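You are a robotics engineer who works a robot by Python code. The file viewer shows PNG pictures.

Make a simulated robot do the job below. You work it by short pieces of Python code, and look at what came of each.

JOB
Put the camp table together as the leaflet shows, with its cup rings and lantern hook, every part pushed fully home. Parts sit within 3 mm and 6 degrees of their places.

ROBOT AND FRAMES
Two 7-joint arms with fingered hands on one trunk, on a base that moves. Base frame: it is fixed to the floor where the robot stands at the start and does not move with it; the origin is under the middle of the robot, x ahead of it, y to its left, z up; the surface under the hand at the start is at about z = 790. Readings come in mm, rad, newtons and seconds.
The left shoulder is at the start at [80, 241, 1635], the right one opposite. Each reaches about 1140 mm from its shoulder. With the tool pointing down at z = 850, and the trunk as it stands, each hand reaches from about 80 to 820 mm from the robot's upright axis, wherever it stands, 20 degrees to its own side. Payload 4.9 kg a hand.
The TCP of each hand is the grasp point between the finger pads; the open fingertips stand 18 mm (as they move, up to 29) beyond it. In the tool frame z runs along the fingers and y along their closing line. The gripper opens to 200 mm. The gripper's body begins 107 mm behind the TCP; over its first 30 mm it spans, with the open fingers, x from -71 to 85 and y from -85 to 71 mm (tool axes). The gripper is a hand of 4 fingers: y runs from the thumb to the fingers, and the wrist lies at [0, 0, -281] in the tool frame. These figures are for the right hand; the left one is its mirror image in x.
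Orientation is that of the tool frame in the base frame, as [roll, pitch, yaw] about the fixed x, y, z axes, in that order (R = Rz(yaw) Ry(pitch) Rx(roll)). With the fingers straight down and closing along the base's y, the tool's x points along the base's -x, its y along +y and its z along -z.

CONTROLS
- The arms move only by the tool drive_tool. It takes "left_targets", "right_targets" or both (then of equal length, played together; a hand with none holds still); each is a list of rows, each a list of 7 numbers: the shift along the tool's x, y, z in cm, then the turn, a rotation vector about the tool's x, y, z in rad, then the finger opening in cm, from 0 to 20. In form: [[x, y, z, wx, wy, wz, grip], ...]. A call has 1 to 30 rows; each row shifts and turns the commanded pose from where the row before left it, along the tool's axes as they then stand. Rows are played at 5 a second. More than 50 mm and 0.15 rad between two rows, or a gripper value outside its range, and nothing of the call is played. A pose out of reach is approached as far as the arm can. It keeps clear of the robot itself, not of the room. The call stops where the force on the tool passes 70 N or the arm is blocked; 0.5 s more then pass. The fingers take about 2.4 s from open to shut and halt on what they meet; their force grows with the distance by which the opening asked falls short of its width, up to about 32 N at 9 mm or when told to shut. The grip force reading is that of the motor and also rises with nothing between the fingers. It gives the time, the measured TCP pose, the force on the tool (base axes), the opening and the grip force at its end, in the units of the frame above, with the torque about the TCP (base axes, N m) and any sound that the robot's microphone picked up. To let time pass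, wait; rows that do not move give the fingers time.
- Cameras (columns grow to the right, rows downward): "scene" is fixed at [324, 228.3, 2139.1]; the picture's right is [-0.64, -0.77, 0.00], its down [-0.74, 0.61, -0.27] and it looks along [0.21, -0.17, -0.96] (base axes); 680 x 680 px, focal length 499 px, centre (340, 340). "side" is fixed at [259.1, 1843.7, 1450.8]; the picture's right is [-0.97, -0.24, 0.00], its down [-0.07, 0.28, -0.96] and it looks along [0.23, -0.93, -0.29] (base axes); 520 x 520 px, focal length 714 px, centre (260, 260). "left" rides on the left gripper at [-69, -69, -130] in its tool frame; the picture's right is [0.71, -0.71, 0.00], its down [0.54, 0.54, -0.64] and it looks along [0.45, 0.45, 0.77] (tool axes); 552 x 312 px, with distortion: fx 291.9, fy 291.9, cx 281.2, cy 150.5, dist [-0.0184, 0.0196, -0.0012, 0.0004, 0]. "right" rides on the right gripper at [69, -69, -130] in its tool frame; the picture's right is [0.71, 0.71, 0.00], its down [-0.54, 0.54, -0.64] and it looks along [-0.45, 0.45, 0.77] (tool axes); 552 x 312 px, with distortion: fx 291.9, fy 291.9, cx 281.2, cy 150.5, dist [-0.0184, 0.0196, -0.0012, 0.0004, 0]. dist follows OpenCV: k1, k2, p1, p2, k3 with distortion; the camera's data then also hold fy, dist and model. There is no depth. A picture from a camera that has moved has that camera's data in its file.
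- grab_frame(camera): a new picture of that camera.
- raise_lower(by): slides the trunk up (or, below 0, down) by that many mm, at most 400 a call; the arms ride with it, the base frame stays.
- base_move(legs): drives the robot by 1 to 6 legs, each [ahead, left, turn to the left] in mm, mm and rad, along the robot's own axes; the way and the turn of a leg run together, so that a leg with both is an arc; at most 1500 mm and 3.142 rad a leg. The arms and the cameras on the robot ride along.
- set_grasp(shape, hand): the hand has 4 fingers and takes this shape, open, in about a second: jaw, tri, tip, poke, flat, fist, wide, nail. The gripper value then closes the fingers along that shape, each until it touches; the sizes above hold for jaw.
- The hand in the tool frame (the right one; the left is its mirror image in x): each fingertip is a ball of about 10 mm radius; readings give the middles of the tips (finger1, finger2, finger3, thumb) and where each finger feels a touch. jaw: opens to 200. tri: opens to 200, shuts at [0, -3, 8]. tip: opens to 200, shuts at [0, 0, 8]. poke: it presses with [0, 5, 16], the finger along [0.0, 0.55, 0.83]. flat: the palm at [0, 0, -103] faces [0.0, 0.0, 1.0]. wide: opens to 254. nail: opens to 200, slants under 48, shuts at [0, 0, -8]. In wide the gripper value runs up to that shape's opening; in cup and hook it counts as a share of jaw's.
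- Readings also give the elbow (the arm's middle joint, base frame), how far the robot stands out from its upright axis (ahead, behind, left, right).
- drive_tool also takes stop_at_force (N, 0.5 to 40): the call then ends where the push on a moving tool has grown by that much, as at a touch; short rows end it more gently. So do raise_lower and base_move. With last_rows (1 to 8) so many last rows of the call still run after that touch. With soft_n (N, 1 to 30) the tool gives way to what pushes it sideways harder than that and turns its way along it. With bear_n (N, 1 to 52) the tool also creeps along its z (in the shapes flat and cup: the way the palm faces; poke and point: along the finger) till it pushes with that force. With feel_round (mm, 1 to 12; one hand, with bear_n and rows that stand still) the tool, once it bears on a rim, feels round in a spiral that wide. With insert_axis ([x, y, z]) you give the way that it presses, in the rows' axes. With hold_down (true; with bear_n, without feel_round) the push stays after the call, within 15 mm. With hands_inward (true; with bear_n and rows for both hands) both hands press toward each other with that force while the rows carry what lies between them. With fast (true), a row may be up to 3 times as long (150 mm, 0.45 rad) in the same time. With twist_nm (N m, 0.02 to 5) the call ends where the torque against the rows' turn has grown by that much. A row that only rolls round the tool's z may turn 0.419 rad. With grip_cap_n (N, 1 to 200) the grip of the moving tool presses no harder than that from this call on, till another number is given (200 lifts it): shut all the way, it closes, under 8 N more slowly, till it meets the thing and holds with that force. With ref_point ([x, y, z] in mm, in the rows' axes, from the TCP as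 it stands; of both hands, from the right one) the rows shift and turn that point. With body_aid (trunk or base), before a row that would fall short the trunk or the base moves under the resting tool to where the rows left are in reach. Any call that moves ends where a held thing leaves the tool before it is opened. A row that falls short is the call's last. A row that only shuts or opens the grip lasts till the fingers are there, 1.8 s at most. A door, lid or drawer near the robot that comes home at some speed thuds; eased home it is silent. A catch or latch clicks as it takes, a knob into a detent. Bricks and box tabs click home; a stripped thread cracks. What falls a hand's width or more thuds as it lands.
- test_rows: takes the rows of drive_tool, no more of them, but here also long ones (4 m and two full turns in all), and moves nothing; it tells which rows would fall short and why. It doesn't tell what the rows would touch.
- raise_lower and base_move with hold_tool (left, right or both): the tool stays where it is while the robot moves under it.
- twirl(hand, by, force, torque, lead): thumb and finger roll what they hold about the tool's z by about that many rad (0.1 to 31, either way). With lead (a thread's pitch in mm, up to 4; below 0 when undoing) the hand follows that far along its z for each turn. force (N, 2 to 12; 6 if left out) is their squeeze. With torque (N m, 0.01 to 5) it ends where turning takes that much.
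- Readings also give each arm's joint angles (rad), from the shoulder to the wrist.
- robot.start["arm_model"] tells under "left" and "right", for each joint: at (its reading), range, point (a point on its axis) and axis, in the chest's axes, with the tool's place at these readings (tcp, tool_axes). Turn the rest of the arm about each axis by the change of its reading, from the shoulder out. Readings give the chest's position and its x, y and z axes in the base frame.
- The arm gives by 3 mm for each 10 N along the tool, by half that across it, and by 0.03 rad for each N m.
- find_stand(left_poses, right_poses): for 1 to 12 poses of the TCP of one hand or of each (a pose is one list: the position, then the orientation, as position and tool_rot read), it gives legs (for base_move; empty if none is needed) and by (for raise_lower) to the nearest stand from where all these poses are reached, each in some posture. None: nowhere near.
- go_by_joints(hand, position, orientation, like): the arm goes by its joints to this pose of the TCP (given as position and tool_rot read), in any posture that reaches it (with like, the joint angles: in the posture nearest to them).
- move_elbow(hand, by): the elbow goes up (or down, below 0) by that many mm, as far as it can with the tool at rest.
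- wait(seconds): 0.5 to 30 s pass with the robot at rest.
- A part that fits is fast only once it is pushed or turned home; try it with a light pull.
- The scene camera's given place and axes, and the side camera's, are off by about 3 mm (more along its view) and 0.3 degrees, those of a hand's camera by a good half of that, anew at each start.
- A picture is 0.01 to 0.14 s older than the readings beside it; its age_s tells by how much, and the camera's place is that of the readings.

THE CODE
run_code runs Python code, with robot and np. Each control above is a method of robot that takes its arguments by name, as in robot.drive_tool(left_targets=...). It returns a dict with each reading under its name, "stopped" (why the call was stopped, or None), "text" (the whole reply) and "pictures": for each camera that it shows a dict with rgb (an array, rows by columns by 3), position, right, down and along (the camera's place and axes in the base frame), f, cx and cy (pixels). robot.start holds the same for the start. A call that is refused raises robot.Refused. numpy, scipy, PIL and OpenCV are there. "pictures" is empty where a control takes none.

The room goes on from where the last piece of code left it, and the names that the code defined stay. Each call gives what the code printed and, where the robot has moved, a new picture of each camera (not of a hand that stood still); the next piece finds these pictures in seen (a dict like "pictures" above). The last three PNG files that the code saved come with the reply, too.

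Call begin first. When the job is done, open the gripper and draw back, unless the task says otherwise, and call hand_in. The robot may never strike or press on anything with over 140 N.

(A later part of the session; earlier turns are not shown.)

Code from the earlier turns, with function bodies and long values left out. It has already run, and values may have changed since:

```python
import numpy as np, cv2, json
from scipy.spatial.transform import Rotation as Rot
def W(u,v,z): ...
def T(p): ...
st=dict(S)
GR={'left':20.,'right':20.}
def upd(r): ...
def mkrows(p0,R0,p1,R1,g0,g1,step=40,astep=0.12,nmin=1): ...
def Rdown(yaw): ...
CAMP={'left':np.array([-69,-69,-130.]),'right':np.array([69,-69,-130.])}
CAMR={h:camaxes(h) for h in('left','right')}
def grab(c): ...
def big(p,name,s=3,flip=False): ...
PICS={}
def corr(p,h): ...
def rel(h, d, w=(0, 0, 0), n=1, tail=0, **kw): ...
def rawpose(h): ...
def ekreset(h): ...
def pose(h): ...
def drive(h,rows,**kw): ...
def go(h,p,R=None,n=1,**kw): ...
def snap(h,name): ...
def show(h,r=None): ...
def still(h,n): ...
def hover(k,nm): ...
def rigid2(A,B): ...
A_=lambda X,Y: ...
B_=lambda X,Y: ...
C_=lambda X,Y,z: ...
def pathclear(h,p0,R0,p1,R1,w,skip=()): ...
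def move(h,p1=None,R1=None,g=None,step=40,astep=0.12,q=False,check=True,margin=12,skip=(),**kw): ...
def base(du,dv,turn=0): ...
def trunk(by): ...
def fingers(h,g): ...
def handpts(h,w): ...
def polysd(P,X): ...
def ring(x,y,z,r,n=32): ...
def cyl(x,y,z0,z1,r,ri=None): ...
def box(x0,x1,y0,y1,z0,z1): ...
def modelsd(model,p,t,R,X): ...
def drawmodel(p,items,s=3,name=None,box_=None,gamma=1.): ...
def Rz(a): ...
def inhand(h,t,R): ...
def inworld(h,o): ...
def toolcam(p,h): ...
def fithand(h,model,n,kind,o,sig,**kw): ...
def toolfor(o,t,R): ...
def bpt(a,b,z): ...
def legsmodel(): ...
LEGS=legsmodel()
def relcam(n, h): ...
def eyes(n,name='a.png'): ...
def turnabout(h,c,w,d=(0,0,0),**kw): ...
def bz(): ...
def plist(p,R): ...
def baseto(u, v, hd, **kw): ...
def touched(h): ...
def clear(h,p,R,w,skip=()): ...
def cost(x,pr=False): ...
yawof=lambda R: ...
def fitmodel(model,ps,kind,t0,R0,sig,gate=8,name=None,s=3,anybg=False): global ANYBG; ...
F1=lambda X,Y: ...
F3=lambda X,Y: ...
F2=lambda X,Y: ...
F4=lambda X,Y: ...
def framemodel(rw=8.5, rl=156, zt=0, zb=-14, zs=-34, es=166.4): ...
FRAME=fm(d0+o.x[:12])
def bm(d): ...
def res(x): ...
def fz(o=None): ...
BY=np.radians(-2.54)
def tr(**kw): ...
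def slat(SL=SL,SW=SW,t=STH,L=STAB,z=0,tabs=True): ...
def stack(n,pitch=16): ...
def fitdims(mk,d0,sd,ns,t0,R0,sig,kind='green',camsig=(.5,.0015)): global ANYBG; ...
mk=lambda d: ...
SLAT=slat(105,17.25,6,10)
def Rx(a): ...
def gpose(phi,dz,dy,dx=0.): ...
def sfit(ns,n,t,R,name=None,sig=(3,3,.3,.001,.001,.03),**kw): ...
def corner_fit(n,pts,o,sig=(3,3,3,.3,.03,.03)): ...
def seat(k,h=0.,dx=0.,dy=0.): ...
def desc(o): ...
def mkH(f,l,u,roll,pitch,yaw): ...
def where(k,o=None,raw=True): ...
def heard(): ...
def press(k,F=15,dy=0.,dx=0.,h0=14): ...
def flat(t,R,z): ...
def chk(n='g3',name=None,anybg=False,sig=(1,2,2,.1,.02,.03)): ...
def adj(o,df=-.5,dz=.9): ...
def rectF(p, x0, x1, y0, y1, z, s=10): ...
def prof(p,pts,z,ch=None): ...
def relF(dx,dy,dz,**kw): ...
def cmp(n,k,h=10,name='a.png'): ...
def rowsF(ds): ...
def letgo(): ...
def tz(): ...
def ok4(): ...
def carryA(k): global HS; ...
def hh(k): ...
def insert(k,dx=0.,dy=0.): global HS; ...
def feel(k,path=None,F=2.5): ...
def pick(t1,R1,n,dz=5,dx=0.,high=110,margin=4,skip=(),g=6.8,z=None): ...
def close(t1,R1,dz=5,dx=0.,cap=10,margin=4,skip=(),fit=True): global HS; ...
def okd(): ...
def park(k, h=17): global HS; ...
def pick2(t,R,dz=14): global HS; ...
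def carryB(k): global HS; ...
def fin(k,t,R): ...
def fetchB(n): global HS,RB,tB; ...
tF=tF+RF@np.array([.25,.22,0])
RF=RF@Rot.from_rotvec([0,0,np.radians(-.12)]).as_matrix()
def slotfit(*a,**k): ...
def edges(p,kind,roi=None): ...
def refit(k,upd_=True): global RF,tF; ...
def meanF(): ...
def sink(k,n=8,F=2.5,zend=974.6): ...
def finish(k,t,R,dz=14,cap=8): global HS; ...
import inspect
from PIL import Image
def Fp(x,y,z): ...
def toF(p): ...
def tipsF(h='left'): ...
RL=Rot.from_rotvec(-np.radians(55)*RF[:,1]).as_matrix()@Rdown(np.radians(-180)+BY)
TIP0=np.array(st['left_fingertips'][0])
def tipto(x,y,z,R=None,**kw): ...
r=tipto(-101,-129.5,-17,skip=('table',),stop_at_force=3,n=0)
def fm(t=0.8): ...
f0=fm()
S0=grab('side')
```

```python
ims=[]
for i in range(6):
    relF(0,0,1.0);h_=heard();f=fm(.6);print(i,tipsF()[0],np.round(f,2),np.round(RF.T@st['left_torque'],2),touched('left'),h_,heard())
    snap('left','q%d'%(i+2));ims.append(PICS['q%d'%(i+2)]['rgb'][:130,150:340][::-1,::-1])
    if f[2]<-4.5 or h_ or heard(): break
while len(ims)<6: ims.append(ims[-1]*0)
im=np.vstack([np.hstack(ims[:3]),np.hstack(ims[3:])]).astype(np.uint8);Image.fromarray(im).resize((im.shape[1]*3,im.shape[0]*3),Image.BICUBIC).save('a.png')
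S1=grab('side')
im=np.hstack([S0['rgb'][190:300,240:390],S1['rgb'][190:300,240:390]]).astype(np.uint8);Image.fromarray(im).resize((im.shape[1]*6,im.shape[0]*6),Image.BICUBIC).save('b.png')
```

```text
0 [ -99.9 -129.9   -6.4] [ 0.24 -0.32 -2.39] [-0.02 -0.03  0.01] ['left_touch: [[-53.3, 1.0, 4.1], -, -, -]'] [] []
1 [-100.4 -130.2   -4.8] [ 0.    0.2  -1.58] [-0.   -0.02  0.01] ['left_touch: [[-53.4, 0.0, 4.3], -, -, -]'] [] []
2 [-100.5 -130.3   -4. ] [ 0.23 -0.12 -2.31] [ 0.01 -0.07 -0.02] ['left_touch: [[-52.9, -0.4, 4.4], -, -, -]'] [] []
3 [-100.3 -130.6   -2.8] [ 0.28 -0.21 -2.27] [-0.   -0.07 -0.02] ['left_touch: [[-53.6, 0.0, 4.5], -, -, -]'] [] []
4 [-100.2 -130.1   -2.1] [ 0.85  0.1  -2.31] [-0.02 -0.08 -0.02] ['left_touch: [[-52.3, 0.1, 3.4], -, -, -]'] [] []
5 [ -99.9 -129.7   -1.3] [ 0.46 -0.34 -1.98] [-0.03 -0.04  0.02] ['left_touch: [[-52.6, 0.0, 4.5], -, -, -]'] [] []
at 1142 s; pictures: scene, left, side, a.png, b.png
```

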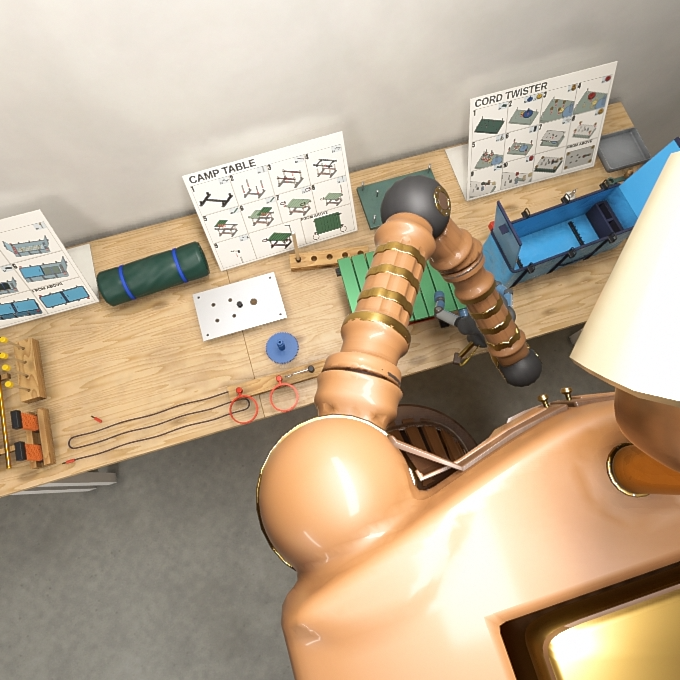

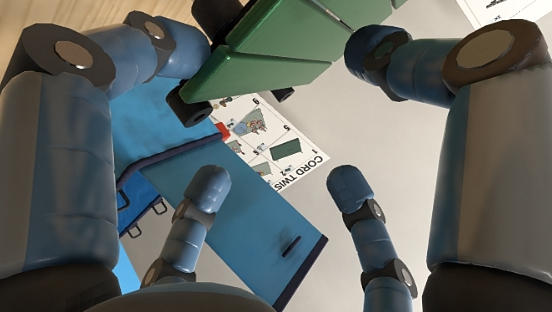

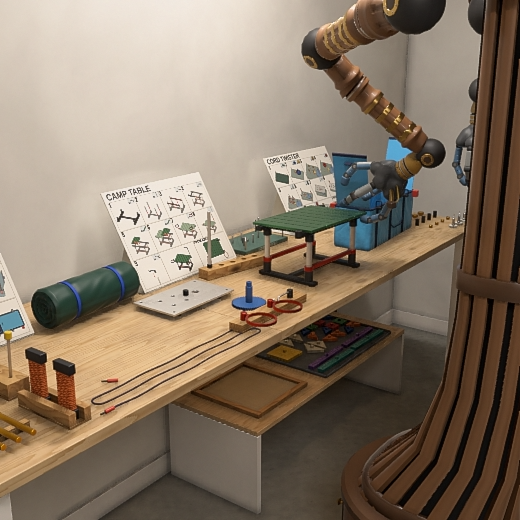

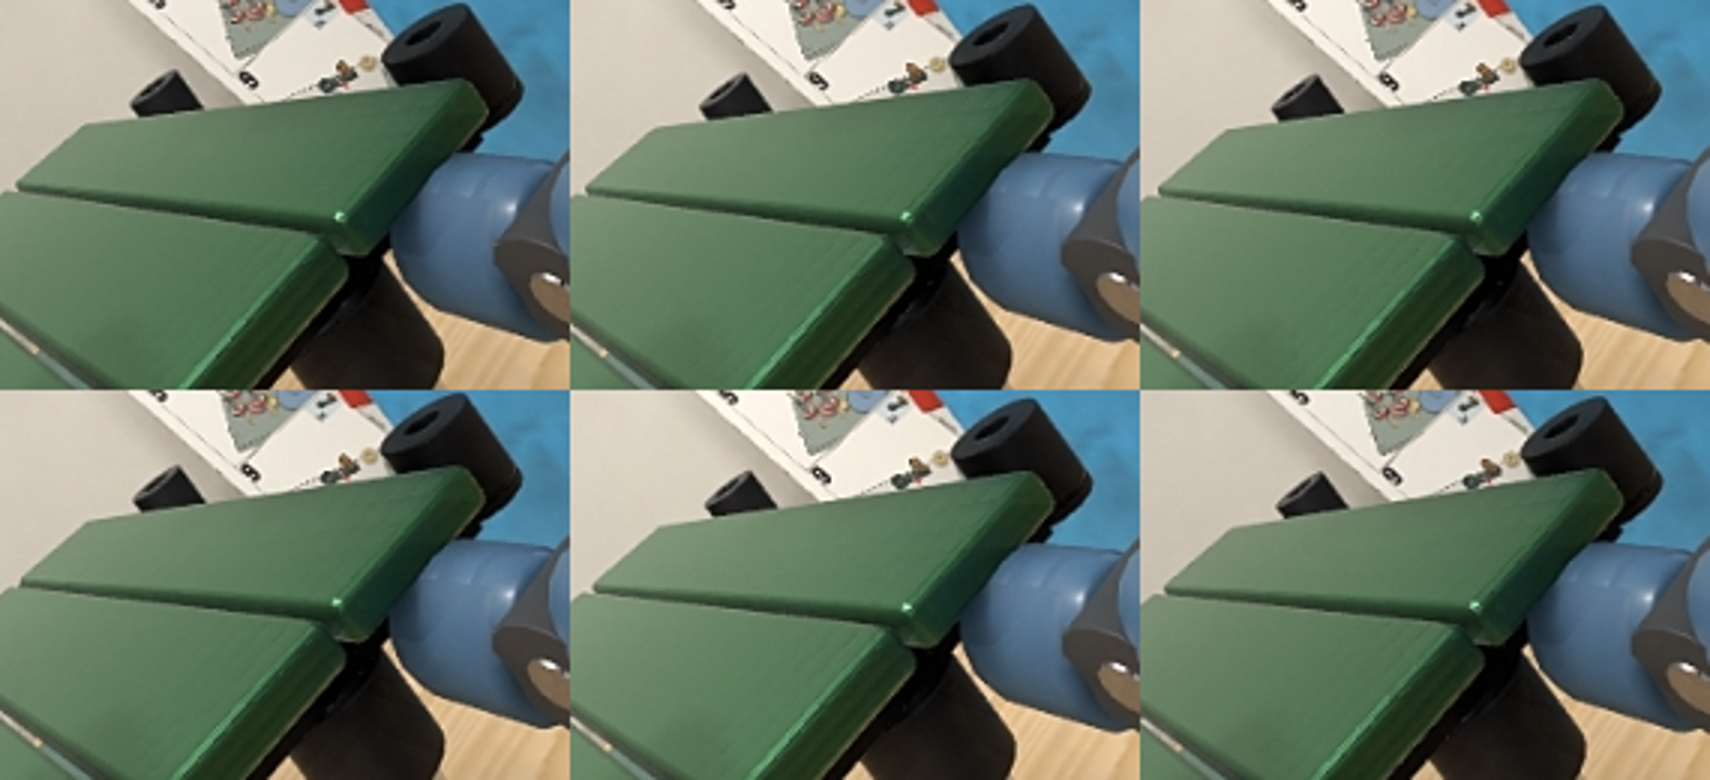

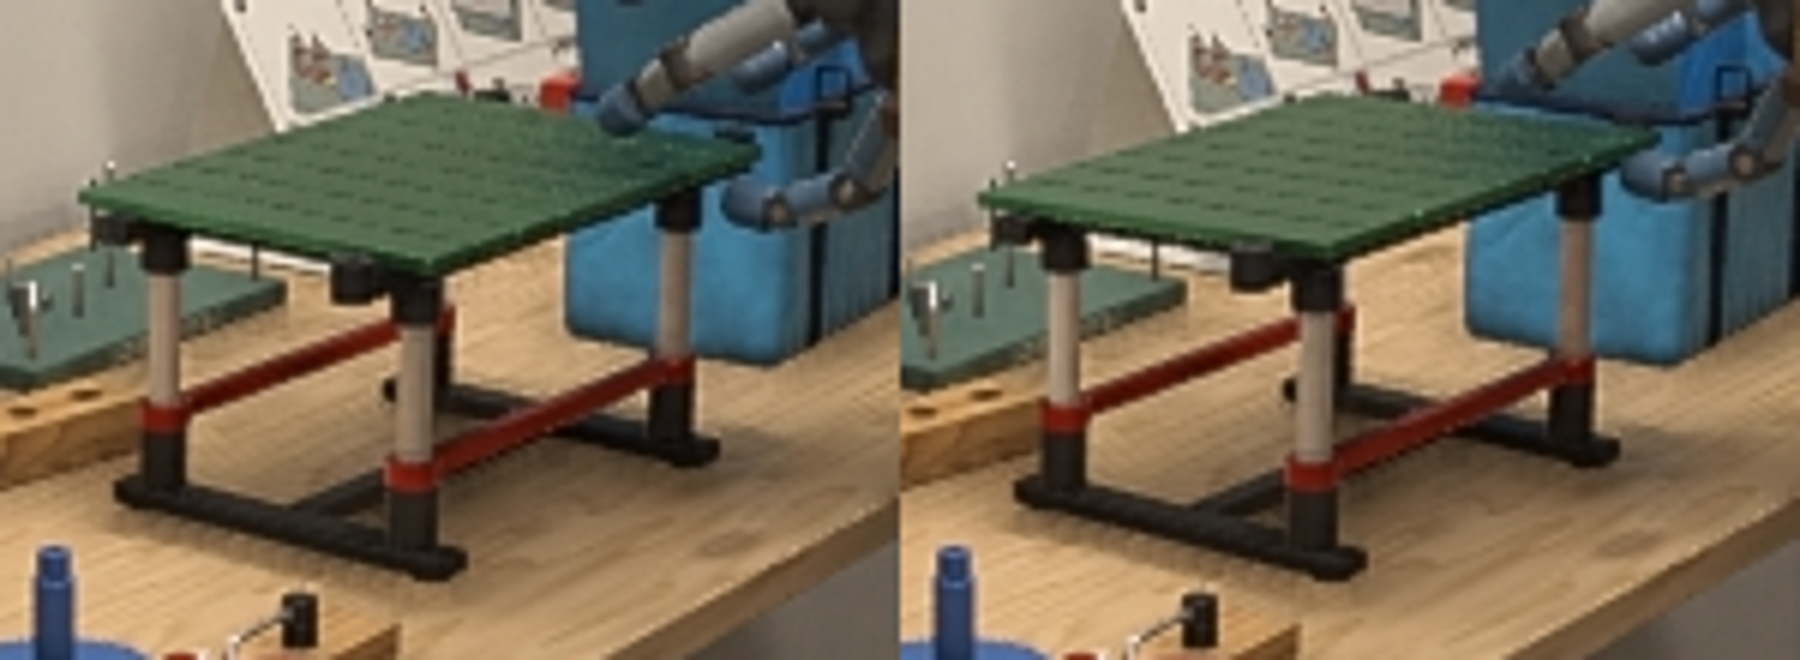

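```python
for i in range(6):
    relF(0,0,-2.0,n=2);h_=heard();f=fm(.5);print(i,tipsF()[0],np.round(f,2),touched('left'),h_,heard())
S2=grab('side');snap('left','q8')
im=np.hstack([S0['rgb'][190:300,240:390],S2['rgb'][190:300,240:390]]).astype(np.uint8);Image.fromarray(im).resize((im.shape[1]*6,im.shape[0]*6),Image.BICUBIC).save('b.png')
```

```text
0 [ -99.9 -129.6   -3.2] [ 0.23 -0.55 -1.66] ['left_touch: [[-53.4, -1.1, 3.9], -, -, -]'] [] []
1 [-100.3 -130.    -4.7] [ 0.22  0.04 -1.97] ['left_touch: [[-52.9, 0.0, 4.2], -, -, -]'] [] []
2 [-100.  -130.4   -6.5] [ 0.03 -0.44 -1.99] ['left_touch: [[-52.8, 0.0, 2.9], -, -, -]'] [] []
3 [-100.  -130.3   -8.6] [-0.04 -0.12 -0.48] ['left_touch: [[-52.5, -0.4, 1.8], -, -, -]'] [] []
4 [ -99.9 -130.4  -10.6] [-0.1   0.14 -0.14] [] [] []
5 [ -99.9 -130.4  -12.5] [-0.25  0.45 -0.23] [] [] []
at 1149 s; pictures: scene, left, side, b.png
```

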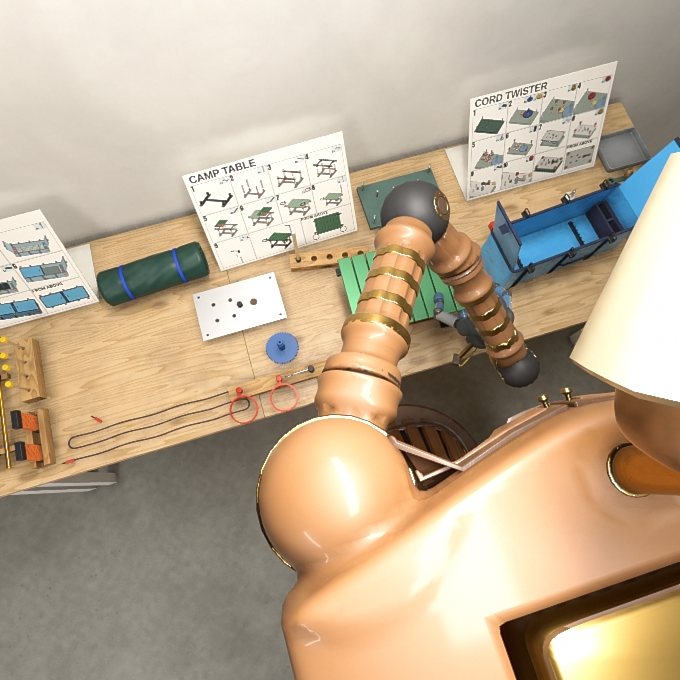

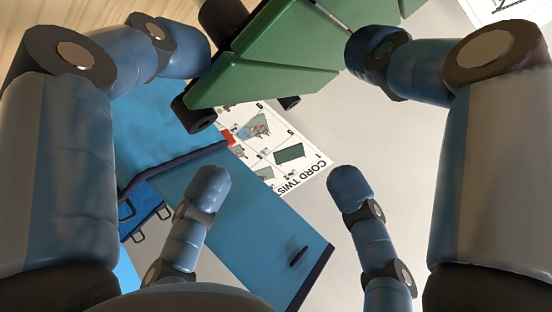

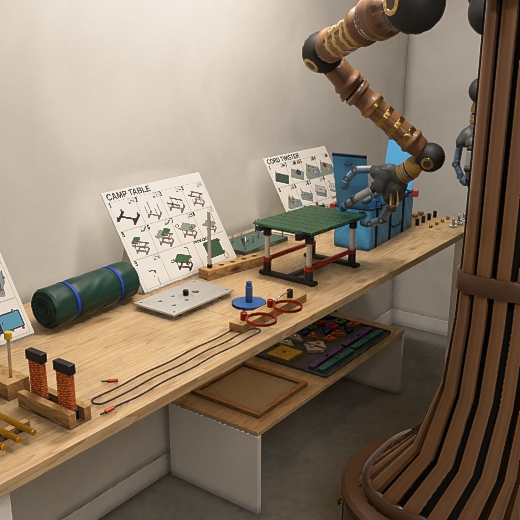

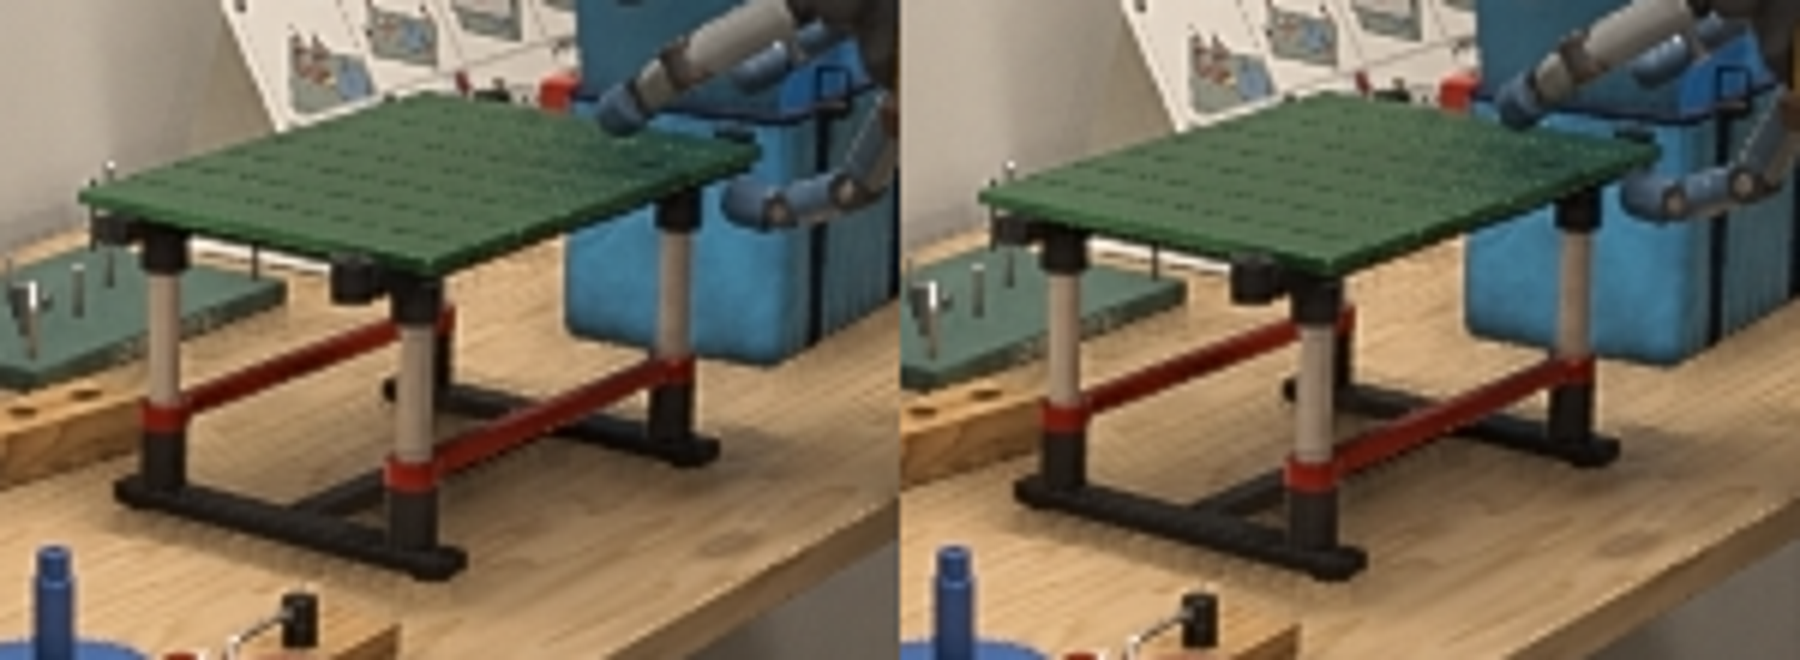

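```python
relF(-50,0,-2,n=3);ekreset('left')
move('left',Fp(-150,-60,130),q=True,skip=('table',))
move('left',Fp(-30,0,100),Rdown(np.radians(-135)+BY),q=True)
fingers('left',.4)
print(press(3,F=15,dy=-4))
for F in(20,26):
    drive('left',still('left',6),bear_n=F);print(F,heard(),T(st['left_ft_force']),toF(rawpose('left')[0]),st['left_fingertips'])
    if heard(): break
rel('left',(0,0,30),n=3); ekreset('left');print(heard())
```

```text
left t 1159.0 uvz [620.66  58.   987.8 ] est [621.42  58.82 987.77] zax [-0.001, 0.001, -1.0] yaw -137.6 F [ 0.2 -1.  -0.2] M [-0.    0.01 -0.01] w 3.2 gf 0.1  
press 3 touch 1.4 end 0.0 [] [] [ 0.22  1.28 15.  ] [[-13.2, 0.1, 8.8], [-0.2, 12.4, 8.4], [13.5, 0.2, 8.1], [-0.5, -12.8, 8.3]]
[]
20 [] [-0.8  1.4 20. ] [ 0.09 12.78 25.8 ] [[-11.7, -0.6, 7.1], [-0.2, 12.4, 8.4], [11.8, 0.3, 7.7], [0.8, -12.7, 7.9]]
26 [] [-0.56  0.31 24.9 ] [-0.04 12.61 25.9 ] [[-11.7, -0.6, 7.1], [-0.2, 12.4, 8.4], [11.8, 0.3, 7.7], [-0.2, -12.7, 8.3]]
[]
at 1167 s; pictures: scene, left, side
```

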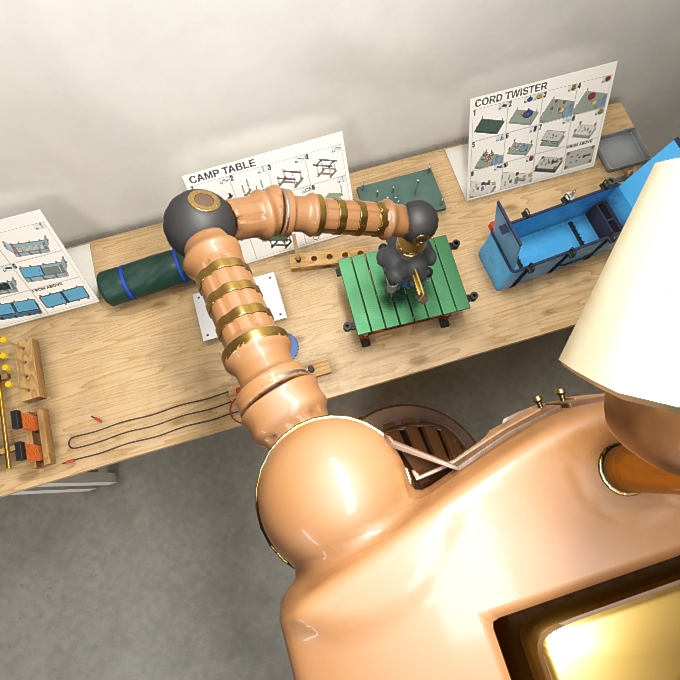

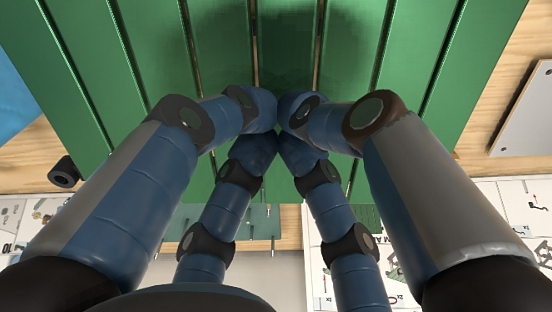

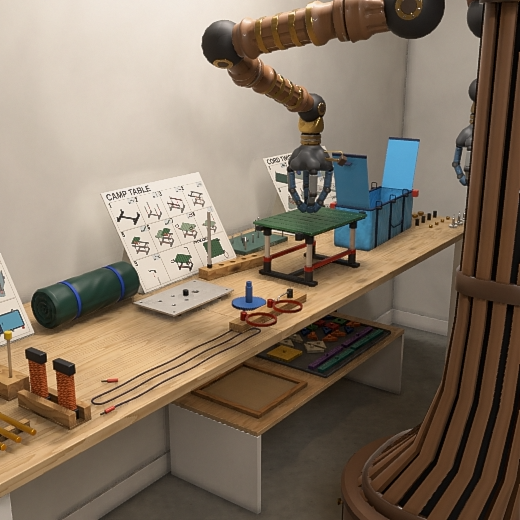

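```python
for pts,holes in FRAME: print(np.round(pts.min(0),1),np.round(pts.max(0),1),len(holes))
print('legs')
for pts,holes in LEGS: print(np.round(pts.min(0),1),np.round(pts.max(0),1),len(holes))
print('slat')
for pts,holes in SLAT: print(np.round(pts.min(0),1),np.round(pts.max(0),1),len(holes))
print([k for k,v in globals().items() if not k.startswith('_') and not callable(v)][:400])
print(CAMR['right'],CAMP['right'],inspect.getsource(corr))
```

```text
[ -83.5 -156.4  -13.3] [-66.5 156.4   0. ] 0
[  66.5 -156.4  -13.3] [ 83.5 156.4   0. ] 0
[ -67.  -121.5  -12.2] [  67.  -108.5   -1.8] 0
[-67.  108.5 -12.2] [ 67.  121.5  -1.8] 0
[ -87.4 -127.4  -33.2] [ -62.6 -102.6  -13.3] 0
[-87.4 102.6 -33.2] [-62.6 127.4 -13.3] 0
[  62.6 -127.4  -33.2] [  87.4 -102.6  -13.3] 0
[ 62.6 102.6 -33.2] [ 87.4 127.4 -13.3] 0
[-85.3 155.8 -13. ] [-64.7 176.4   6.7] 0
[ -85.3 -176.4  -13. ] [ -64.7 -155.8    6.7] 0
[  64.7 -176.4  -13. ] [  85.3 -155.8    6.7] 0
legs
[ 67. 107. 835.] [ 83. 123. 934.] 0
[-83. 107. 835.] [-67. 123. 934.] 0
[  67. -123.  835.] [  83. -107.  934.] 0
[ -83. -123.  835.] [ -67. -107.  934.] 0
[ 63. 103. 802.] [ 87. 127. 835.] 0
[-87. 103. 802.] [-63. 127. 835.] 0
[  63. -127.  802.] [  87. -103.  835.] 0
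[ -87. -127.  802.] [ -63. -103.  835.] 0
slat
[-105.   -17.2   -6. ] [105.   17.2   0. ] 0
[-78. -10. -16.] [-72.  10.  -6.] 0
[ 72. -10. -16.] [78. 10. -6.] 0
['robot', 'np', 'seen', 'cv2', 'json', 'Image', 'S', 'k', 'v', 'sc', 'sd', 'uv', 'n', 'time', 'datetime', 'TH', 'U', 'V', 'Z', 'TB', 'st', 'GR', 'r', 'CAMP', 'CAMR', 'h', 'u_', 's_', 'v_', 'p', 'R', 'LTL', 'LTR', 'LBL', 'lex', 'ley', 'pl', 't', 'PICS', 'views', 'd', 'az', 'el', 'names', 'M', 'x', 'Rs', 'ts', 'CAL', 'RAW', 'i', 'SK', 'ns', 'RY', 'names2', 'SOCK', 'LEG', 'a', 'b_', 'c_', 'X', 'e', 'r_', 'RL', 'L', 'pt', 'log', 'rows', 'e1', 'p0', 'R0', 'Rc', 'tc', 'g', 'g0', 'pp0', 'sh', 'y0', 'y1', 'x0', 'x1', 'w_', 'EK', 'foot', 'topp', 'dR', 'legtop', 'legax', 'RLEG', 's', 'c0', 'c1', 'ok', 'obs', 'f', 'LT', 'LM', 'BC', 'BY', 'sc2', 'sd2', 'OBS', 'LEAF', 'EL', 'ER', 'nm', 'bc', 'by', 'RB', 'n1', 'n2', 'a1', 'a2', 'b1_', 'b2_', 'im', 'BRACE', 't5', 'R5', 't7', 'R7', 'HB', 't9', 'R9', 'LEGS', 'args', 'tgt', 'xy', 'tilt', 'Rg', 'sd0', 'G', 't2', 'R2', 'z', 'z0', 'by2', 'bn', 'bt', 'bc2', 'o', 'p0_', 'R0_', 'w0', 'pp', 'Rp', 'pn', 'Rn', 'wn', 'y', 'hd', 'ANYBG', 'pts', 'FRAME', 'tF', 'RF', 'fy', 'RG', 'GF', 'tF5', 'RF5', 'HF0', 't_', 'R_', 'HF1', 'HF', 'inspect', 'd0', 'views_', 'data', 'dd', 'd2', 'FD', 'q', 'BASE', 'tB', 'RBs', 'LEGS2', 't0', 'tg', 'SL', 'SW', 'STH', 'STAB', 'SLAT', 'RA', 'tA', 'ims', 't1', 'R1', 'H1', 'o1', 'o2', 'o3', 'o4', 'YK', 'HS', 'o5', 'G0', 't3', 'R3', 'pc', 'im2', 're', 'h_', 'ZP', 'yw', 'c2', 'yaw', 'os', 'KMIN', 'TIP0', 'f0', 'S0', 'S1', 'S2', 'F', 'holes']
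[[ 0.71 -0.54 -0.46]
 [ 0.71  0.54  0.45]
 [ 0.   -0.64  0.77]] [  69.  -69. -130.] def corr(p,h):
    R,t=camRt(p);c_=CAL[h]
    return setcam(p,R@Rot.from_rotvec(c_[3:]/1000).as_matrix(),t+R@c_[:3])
at 1167 s; pictures: none, as the robot has not moved
```

```python
rel('left',(-60,0,60),n=3)
def Rh(deg,yaw=-135): return Rot.from_rotvec(-np.radians(deg)*RF[:,1]).as_matrix()@Rdown(np.radians(yaw)+BY)
def testseq(h,seq,g=None):
    p0,R0=pose(h);rows=[];g=GR[h] if g is None else g
    for p1,R1 in seq:
        rows+=mkrows(p0,R0,p1,R1,g,g,120,.35);p0,R0=p1,R1
    t=robot.test_rows(**{h+'_targets':[[float(x) for x in r] for r in rows[:30]]});print(len(rows),t['text'])
testseq('left',[(Fp(-150,0,100),Rh(55)),(Fp(-150,0,4),Rh(90)),(Fp(-6,0,4),Rh(90)),(Fp(-6,0,20),Rh(90))])
def pq(p,R): return [float(x) for x in p]+[float(x) for x in Rot.from_matrix(R).as_euler('xyz')]
print(robot.find_stand(left_poses=[pq(Fp(-150,0,4),Rh(90)),pq(Fp(-6,0,4),Rh(90))])['text'])
print([ (j['range']) for j in robot.start['arm_model']['left']['joints']] if isinstance(robot.start['arm_model']['left'],dict) and 'joints' in robot.start['arm_model']['left'] else robot.start['arm_model']['left'])
```

```text
8 left hand would fall short: row 4, 5, 6, 7, 8 (row 4: joint 3, 6 at its end (1 is at the shoulder); short by 31.0 mm and 0.209 rad; another posture of the arm reaches the last pose; with body_aid the robot looks for a place from which the rows are in reach)
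left fingertips at the last pose, as now bent (base frame): [[589.0, -208.0, 957.0], [589.0, -208.0, 975.0], [596.0, -191.0, 975.0], [596.0, -192.0, 958.0]]
legs: []
by: 0.0
{'at': [0.00401, 0.37176, 0.28431, 1.66243, -0.11188, -2.01533, 1.25227], 'range': [[-1.8675, 1.8675], [-1.15192, 2.16421], [-2.56563, 2.56563], [0.03491, 2.56563], [-2.86234, 2.86234], [-2.00713, 2.00713], [-3.00197, 3.00197]], 'point': [[73.1, 243.3, 110.4], [73.5, 243.1, 0.1], [122.7, 243.1, -124.7], [274.5, 255.0, -401.3], [405.9, 293.5, -380.8], [645.7, 373.0, -258.6], [646.2, 372.9, -328.6]], 'axis': [[-0.004, 0.0013, 1.0], [0.0041, -1.0, 0.0013], [-0.367, -0.0002, 0.9302], [0.2648, -0.9587, 0.1042], [-0.8544, -0.2833, -0.4355], [0.313, -0.9497, 0.0037], [-0.0069, 0.0017, 1.0]], 'slides': [False, False, False, False, False, False, False], 'tcp': [647.7, 372.6, -539.3], 'tool_axes': [[-1.0, 0.0, -0.0069], [0.0001, 1.0, -0.0017], [0.0069, -0.0017, -1.0]]}
at 1168 s; pictures: scene, left, side
```

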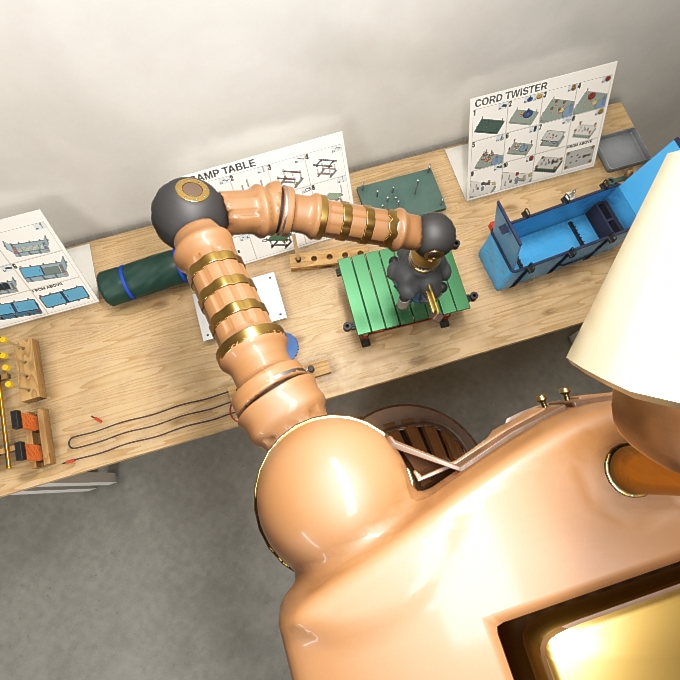

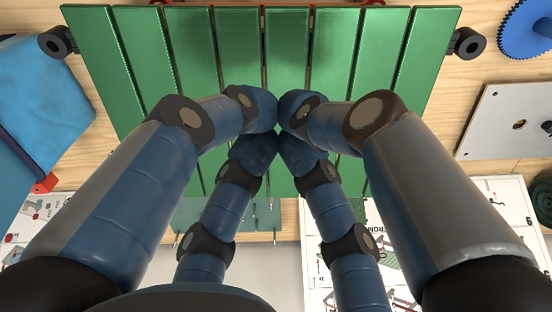

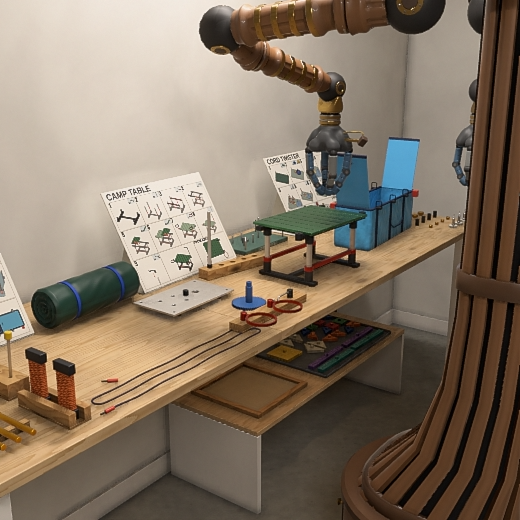

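```python
rel('left',(0,0,30),n=2)
baseto(-100,-20,0)
show('left');show('right')
testseq('left',[(Fp(-170,0,100),Rh(55)),(Fp(-170,0,4),Rh(90)),(Fp(-6,0,4),Rh(90)),(Fp(-6,0,20),Rh(90))])
```

```text
base uv [-94.92 -25.48] -0.2291831180523295 None
left t 1171.4 uvz [ 353.05  -77.84 1086.3 ] est [ 353.05  -77.84 1086.3 ] zax [-0.003, 0.009, -1.0] yaw -137.6 F [-0.07 -0.35  0.3 ] M [-0.01  0.02 -0.01] w 4.4 gf 0.0  
right t 1171.4 uvz [  99.87 -564.24 1032.2 ] est [  99.87 -564.24 1032.2 ] zax [0.001, 0.002, -1.0] yaw -0.0 F [ 0.14  0.71 -0.4 ] M [-0.01 -0.   -0.04] w 30.5 gf 0.1  
8 left hand would fall short: row 5 (row 5: joint 3 at its end (1 is at the shoulder); short by 32.0 mm and 0.209 rad; another posture of the arm reaches the last pose; with body_aid the robot looks for a place from which the rows are in reach)
left fingertips at the last pose, as now bent (base frame): [[590.0, -208.0, 957.0], [590.0, -208.0, 975.0], [597.0, -191.0, 975.0], [597.0, -191.0, 958.0]]
at 1171 s; pictures: scene, right, left, side
```

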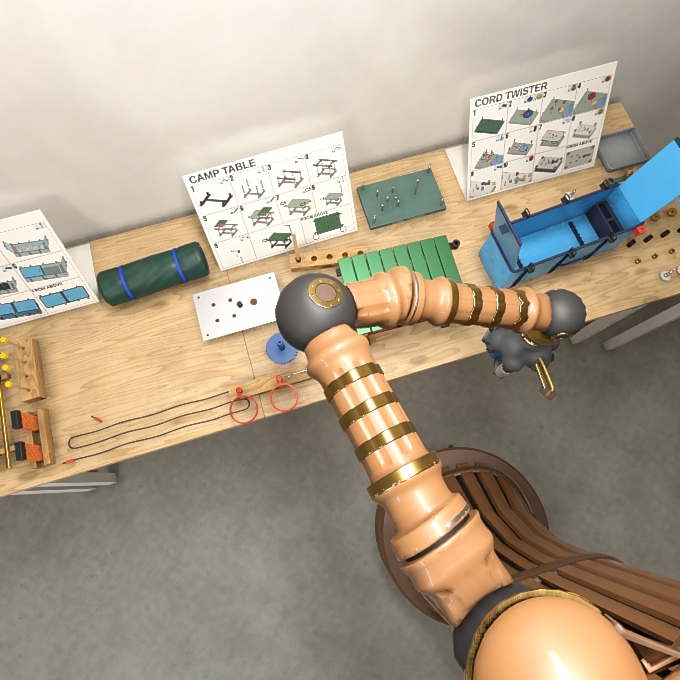

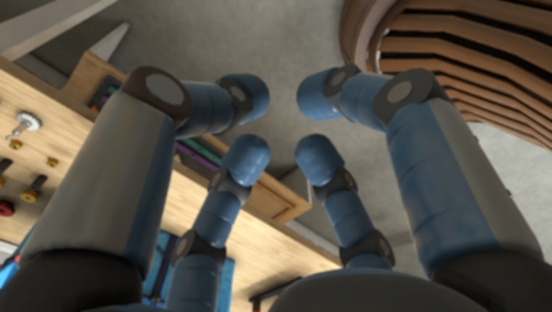

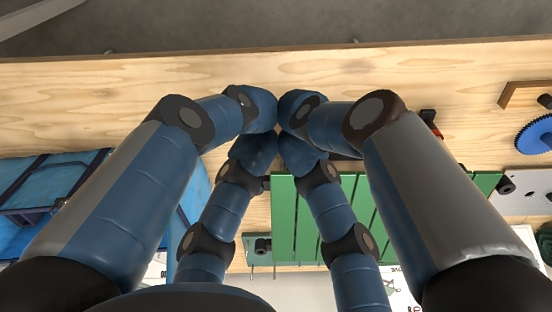

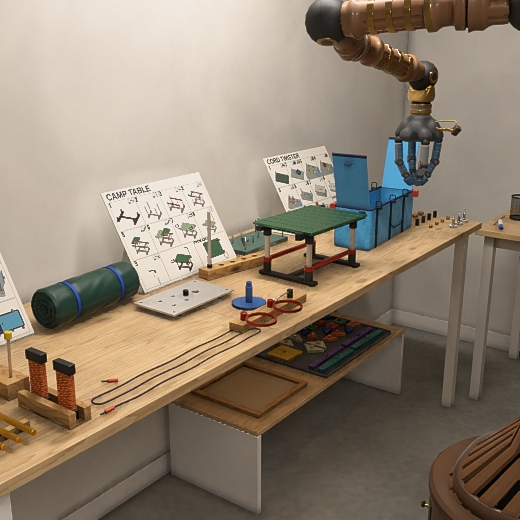

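```python
move('left',W(353,45,1230),q=True)
trunk(-150)
print(T(st['left_elbow']),st['left_joint angles'])
r=upd(robot.move_elbow(hand='left',by=-150));ekreset('left');print(T(st['left_elbow']),st['left_joint angles'],r['stopped'])
testseq('left',[(Fp(-190,0,100),Rh(55)),(Fp(-190,0,4),Rh(90)),(Fp(-6,0,4),Rh(90)),(Fp(-6,0,20),Rh(90))])
```

```text
trunk [-94.8, 9.7, 1384.6] None
[ 359.89  449.94 1459.9 ] [0.656, 1.754, -1.73, 2.367, 1.59, -1.333, 0.866]
[ 354.93  460.01 1315.3 ] [0.679, 1.414, -1.553, 2.365, 1.475, -1.698, 0.848] None
8 left hand would fall short: row 2, 3, 4, 5 (row 2: joint 4 at its end (1 is at the shoulder); short by 12.0 mm and 0.157 rad; another posture of the arm reaches the last pose; with body_aid the robot looks for a place from which the rows are in reach)
left fingertips at the last pose, as now bent (base frame): [[590.0, -209.0, 958.0], [590.0, -209.0, 976.0], [596.0, -192.0, 976.0], [596.0, -192.0, 958.0]]
at 1178 s; pictures: scene, right, left, side
```

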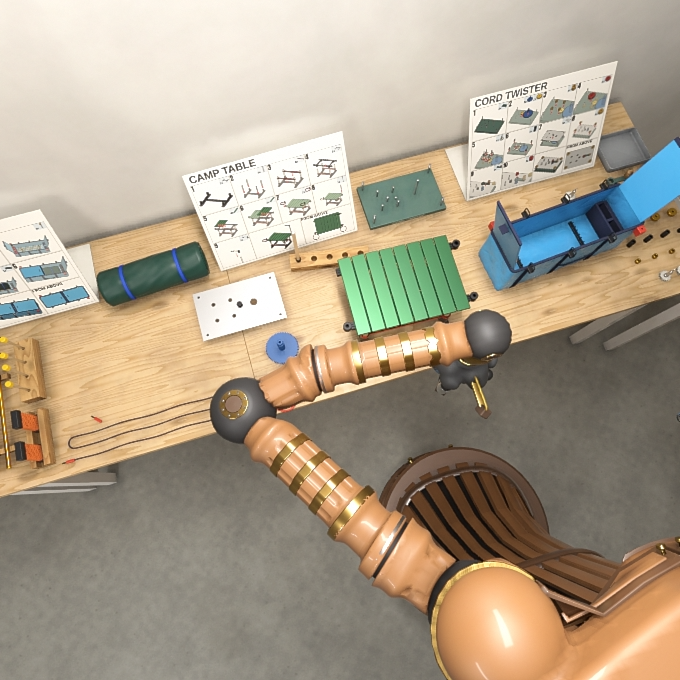

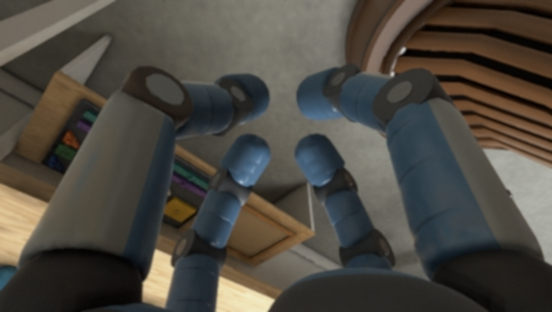

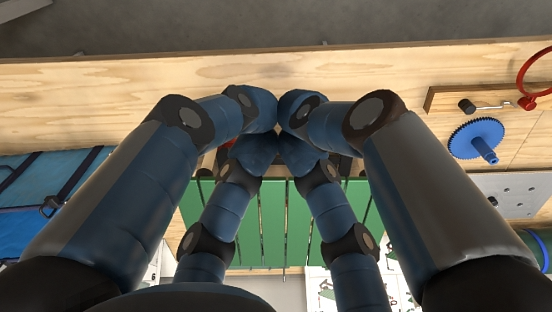

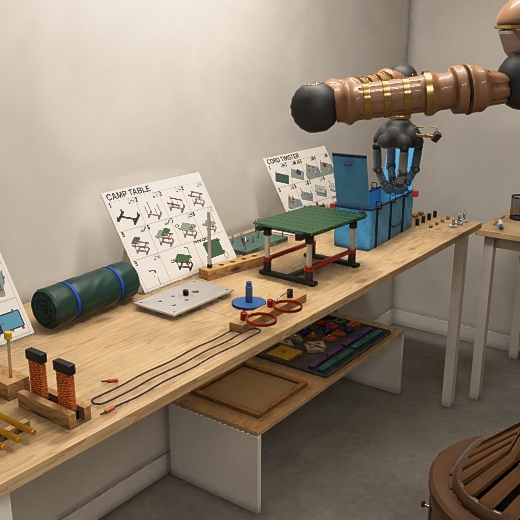

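```python
baseto(-260,-60,0,hold_tool='left');show('left')
print(T(st['left_elbow']),st['left_joint angles'])
testseq('left',[(Fp(-190,0,100),Rh(55)),(Fp(-190,0,4),Rh(90)),(Fp(-6,0,4),Rh(90)),(Fp(-6,0,20),Rh(90))])
```

```text
base uv [-263.83  -60.12] -0.2864788975654119 None
left t 1181.8 uvz [ 350.28   45.43 1079.8 ] est [ 350.28   45.43 1079.8 ] zax [-0.004, 0.004, -1.0] yaw -137.5 F [-0.5 -0.1  0.2] M [0.   0.04 0.  ] w 4.4 gf 0.2  
[ 186.92  425.53 1325.3 ] [0.684, 1.44, -1.52, 1.96, 1.47, -1.672, 0.44]
8 every row is in reach
left fingertips at the last pose, as now bent (base frame): [[589.0, -208.0, 957.0], [589.0, -208.0, 976.0], [596.0, -191.0, 976.0], [595.0, -192.0, 958.0]]
at 1182 s; pictures: scene, right, left, side
```

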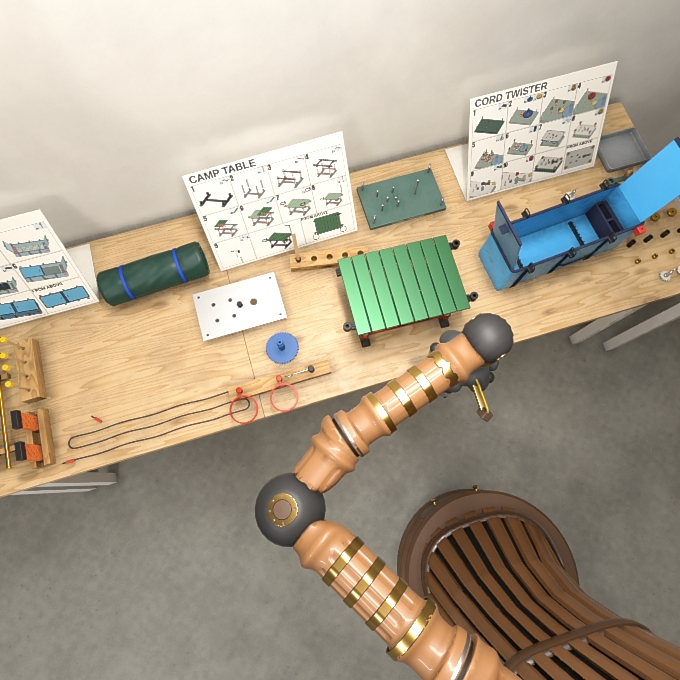

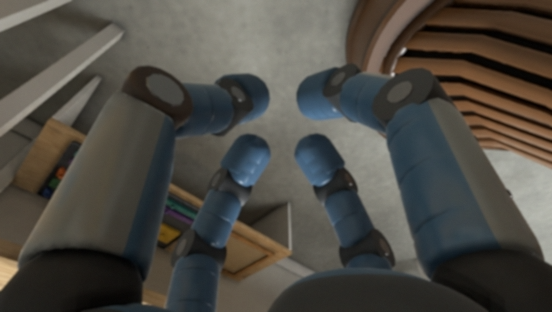

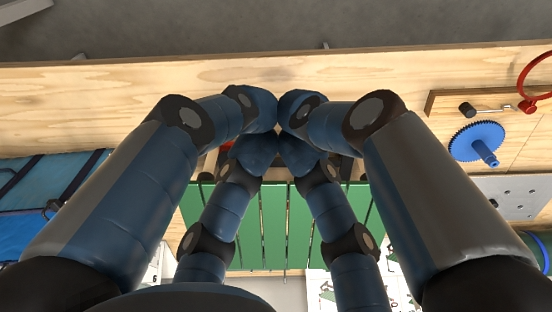

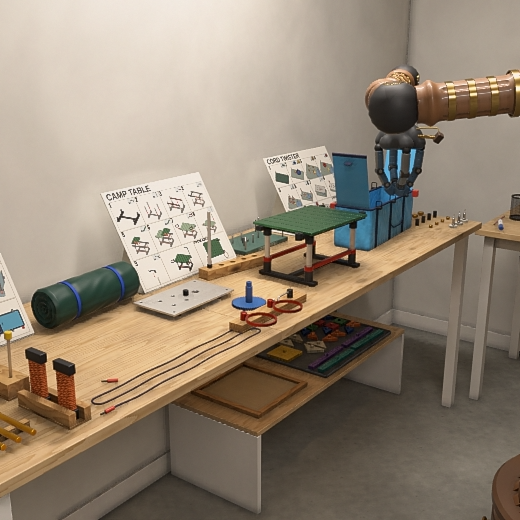

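```python
fingers('left',8.5)
move('left',Fp(-190,0,100),Rh(55),q=True)
go('left',Fp(-190,0,4),Rh(90))
print(tipsF(),T(st['left_elbow']))
snap('left','q0');big(PICS['q0'],'a.png',3,flip=True)
t_,R_=fitmodel(FRAME,[PICS['q0']],'dark',tF,RF,(2,2,2,.01,.01,.01),name='b.png');print(toF(t_))
```

```text
left t 1188.2 uvz [430.92  54.   951.9 ] est [431.21  53.9  951.86] zax [0.999, -0.049, 0.001] yaw 177.1 F [ 0.1 -0.5  0.1] M [ 0.02 -0.01  0.01] w 86.1 gf 0.1  
[[-182.1  -36.1  -33.4]
 [-182.4  -37.1   41.1]
 [-182.4   36.8   40.7]
 [-182.6   36.5  -33.5]] [  86.5   436.55 1132.9 ]
fit n 10 rms 0.90 d [ 0.43  0.26 -1.88] deg [ 0.12 -0.18  0.02] sd [2.16 2.07 1.59 0.6  0.67 0.57]
[ 0.43  0.26 -1.88]
at 1188 s; pictures: scene, left, side, a.png, b.png
```

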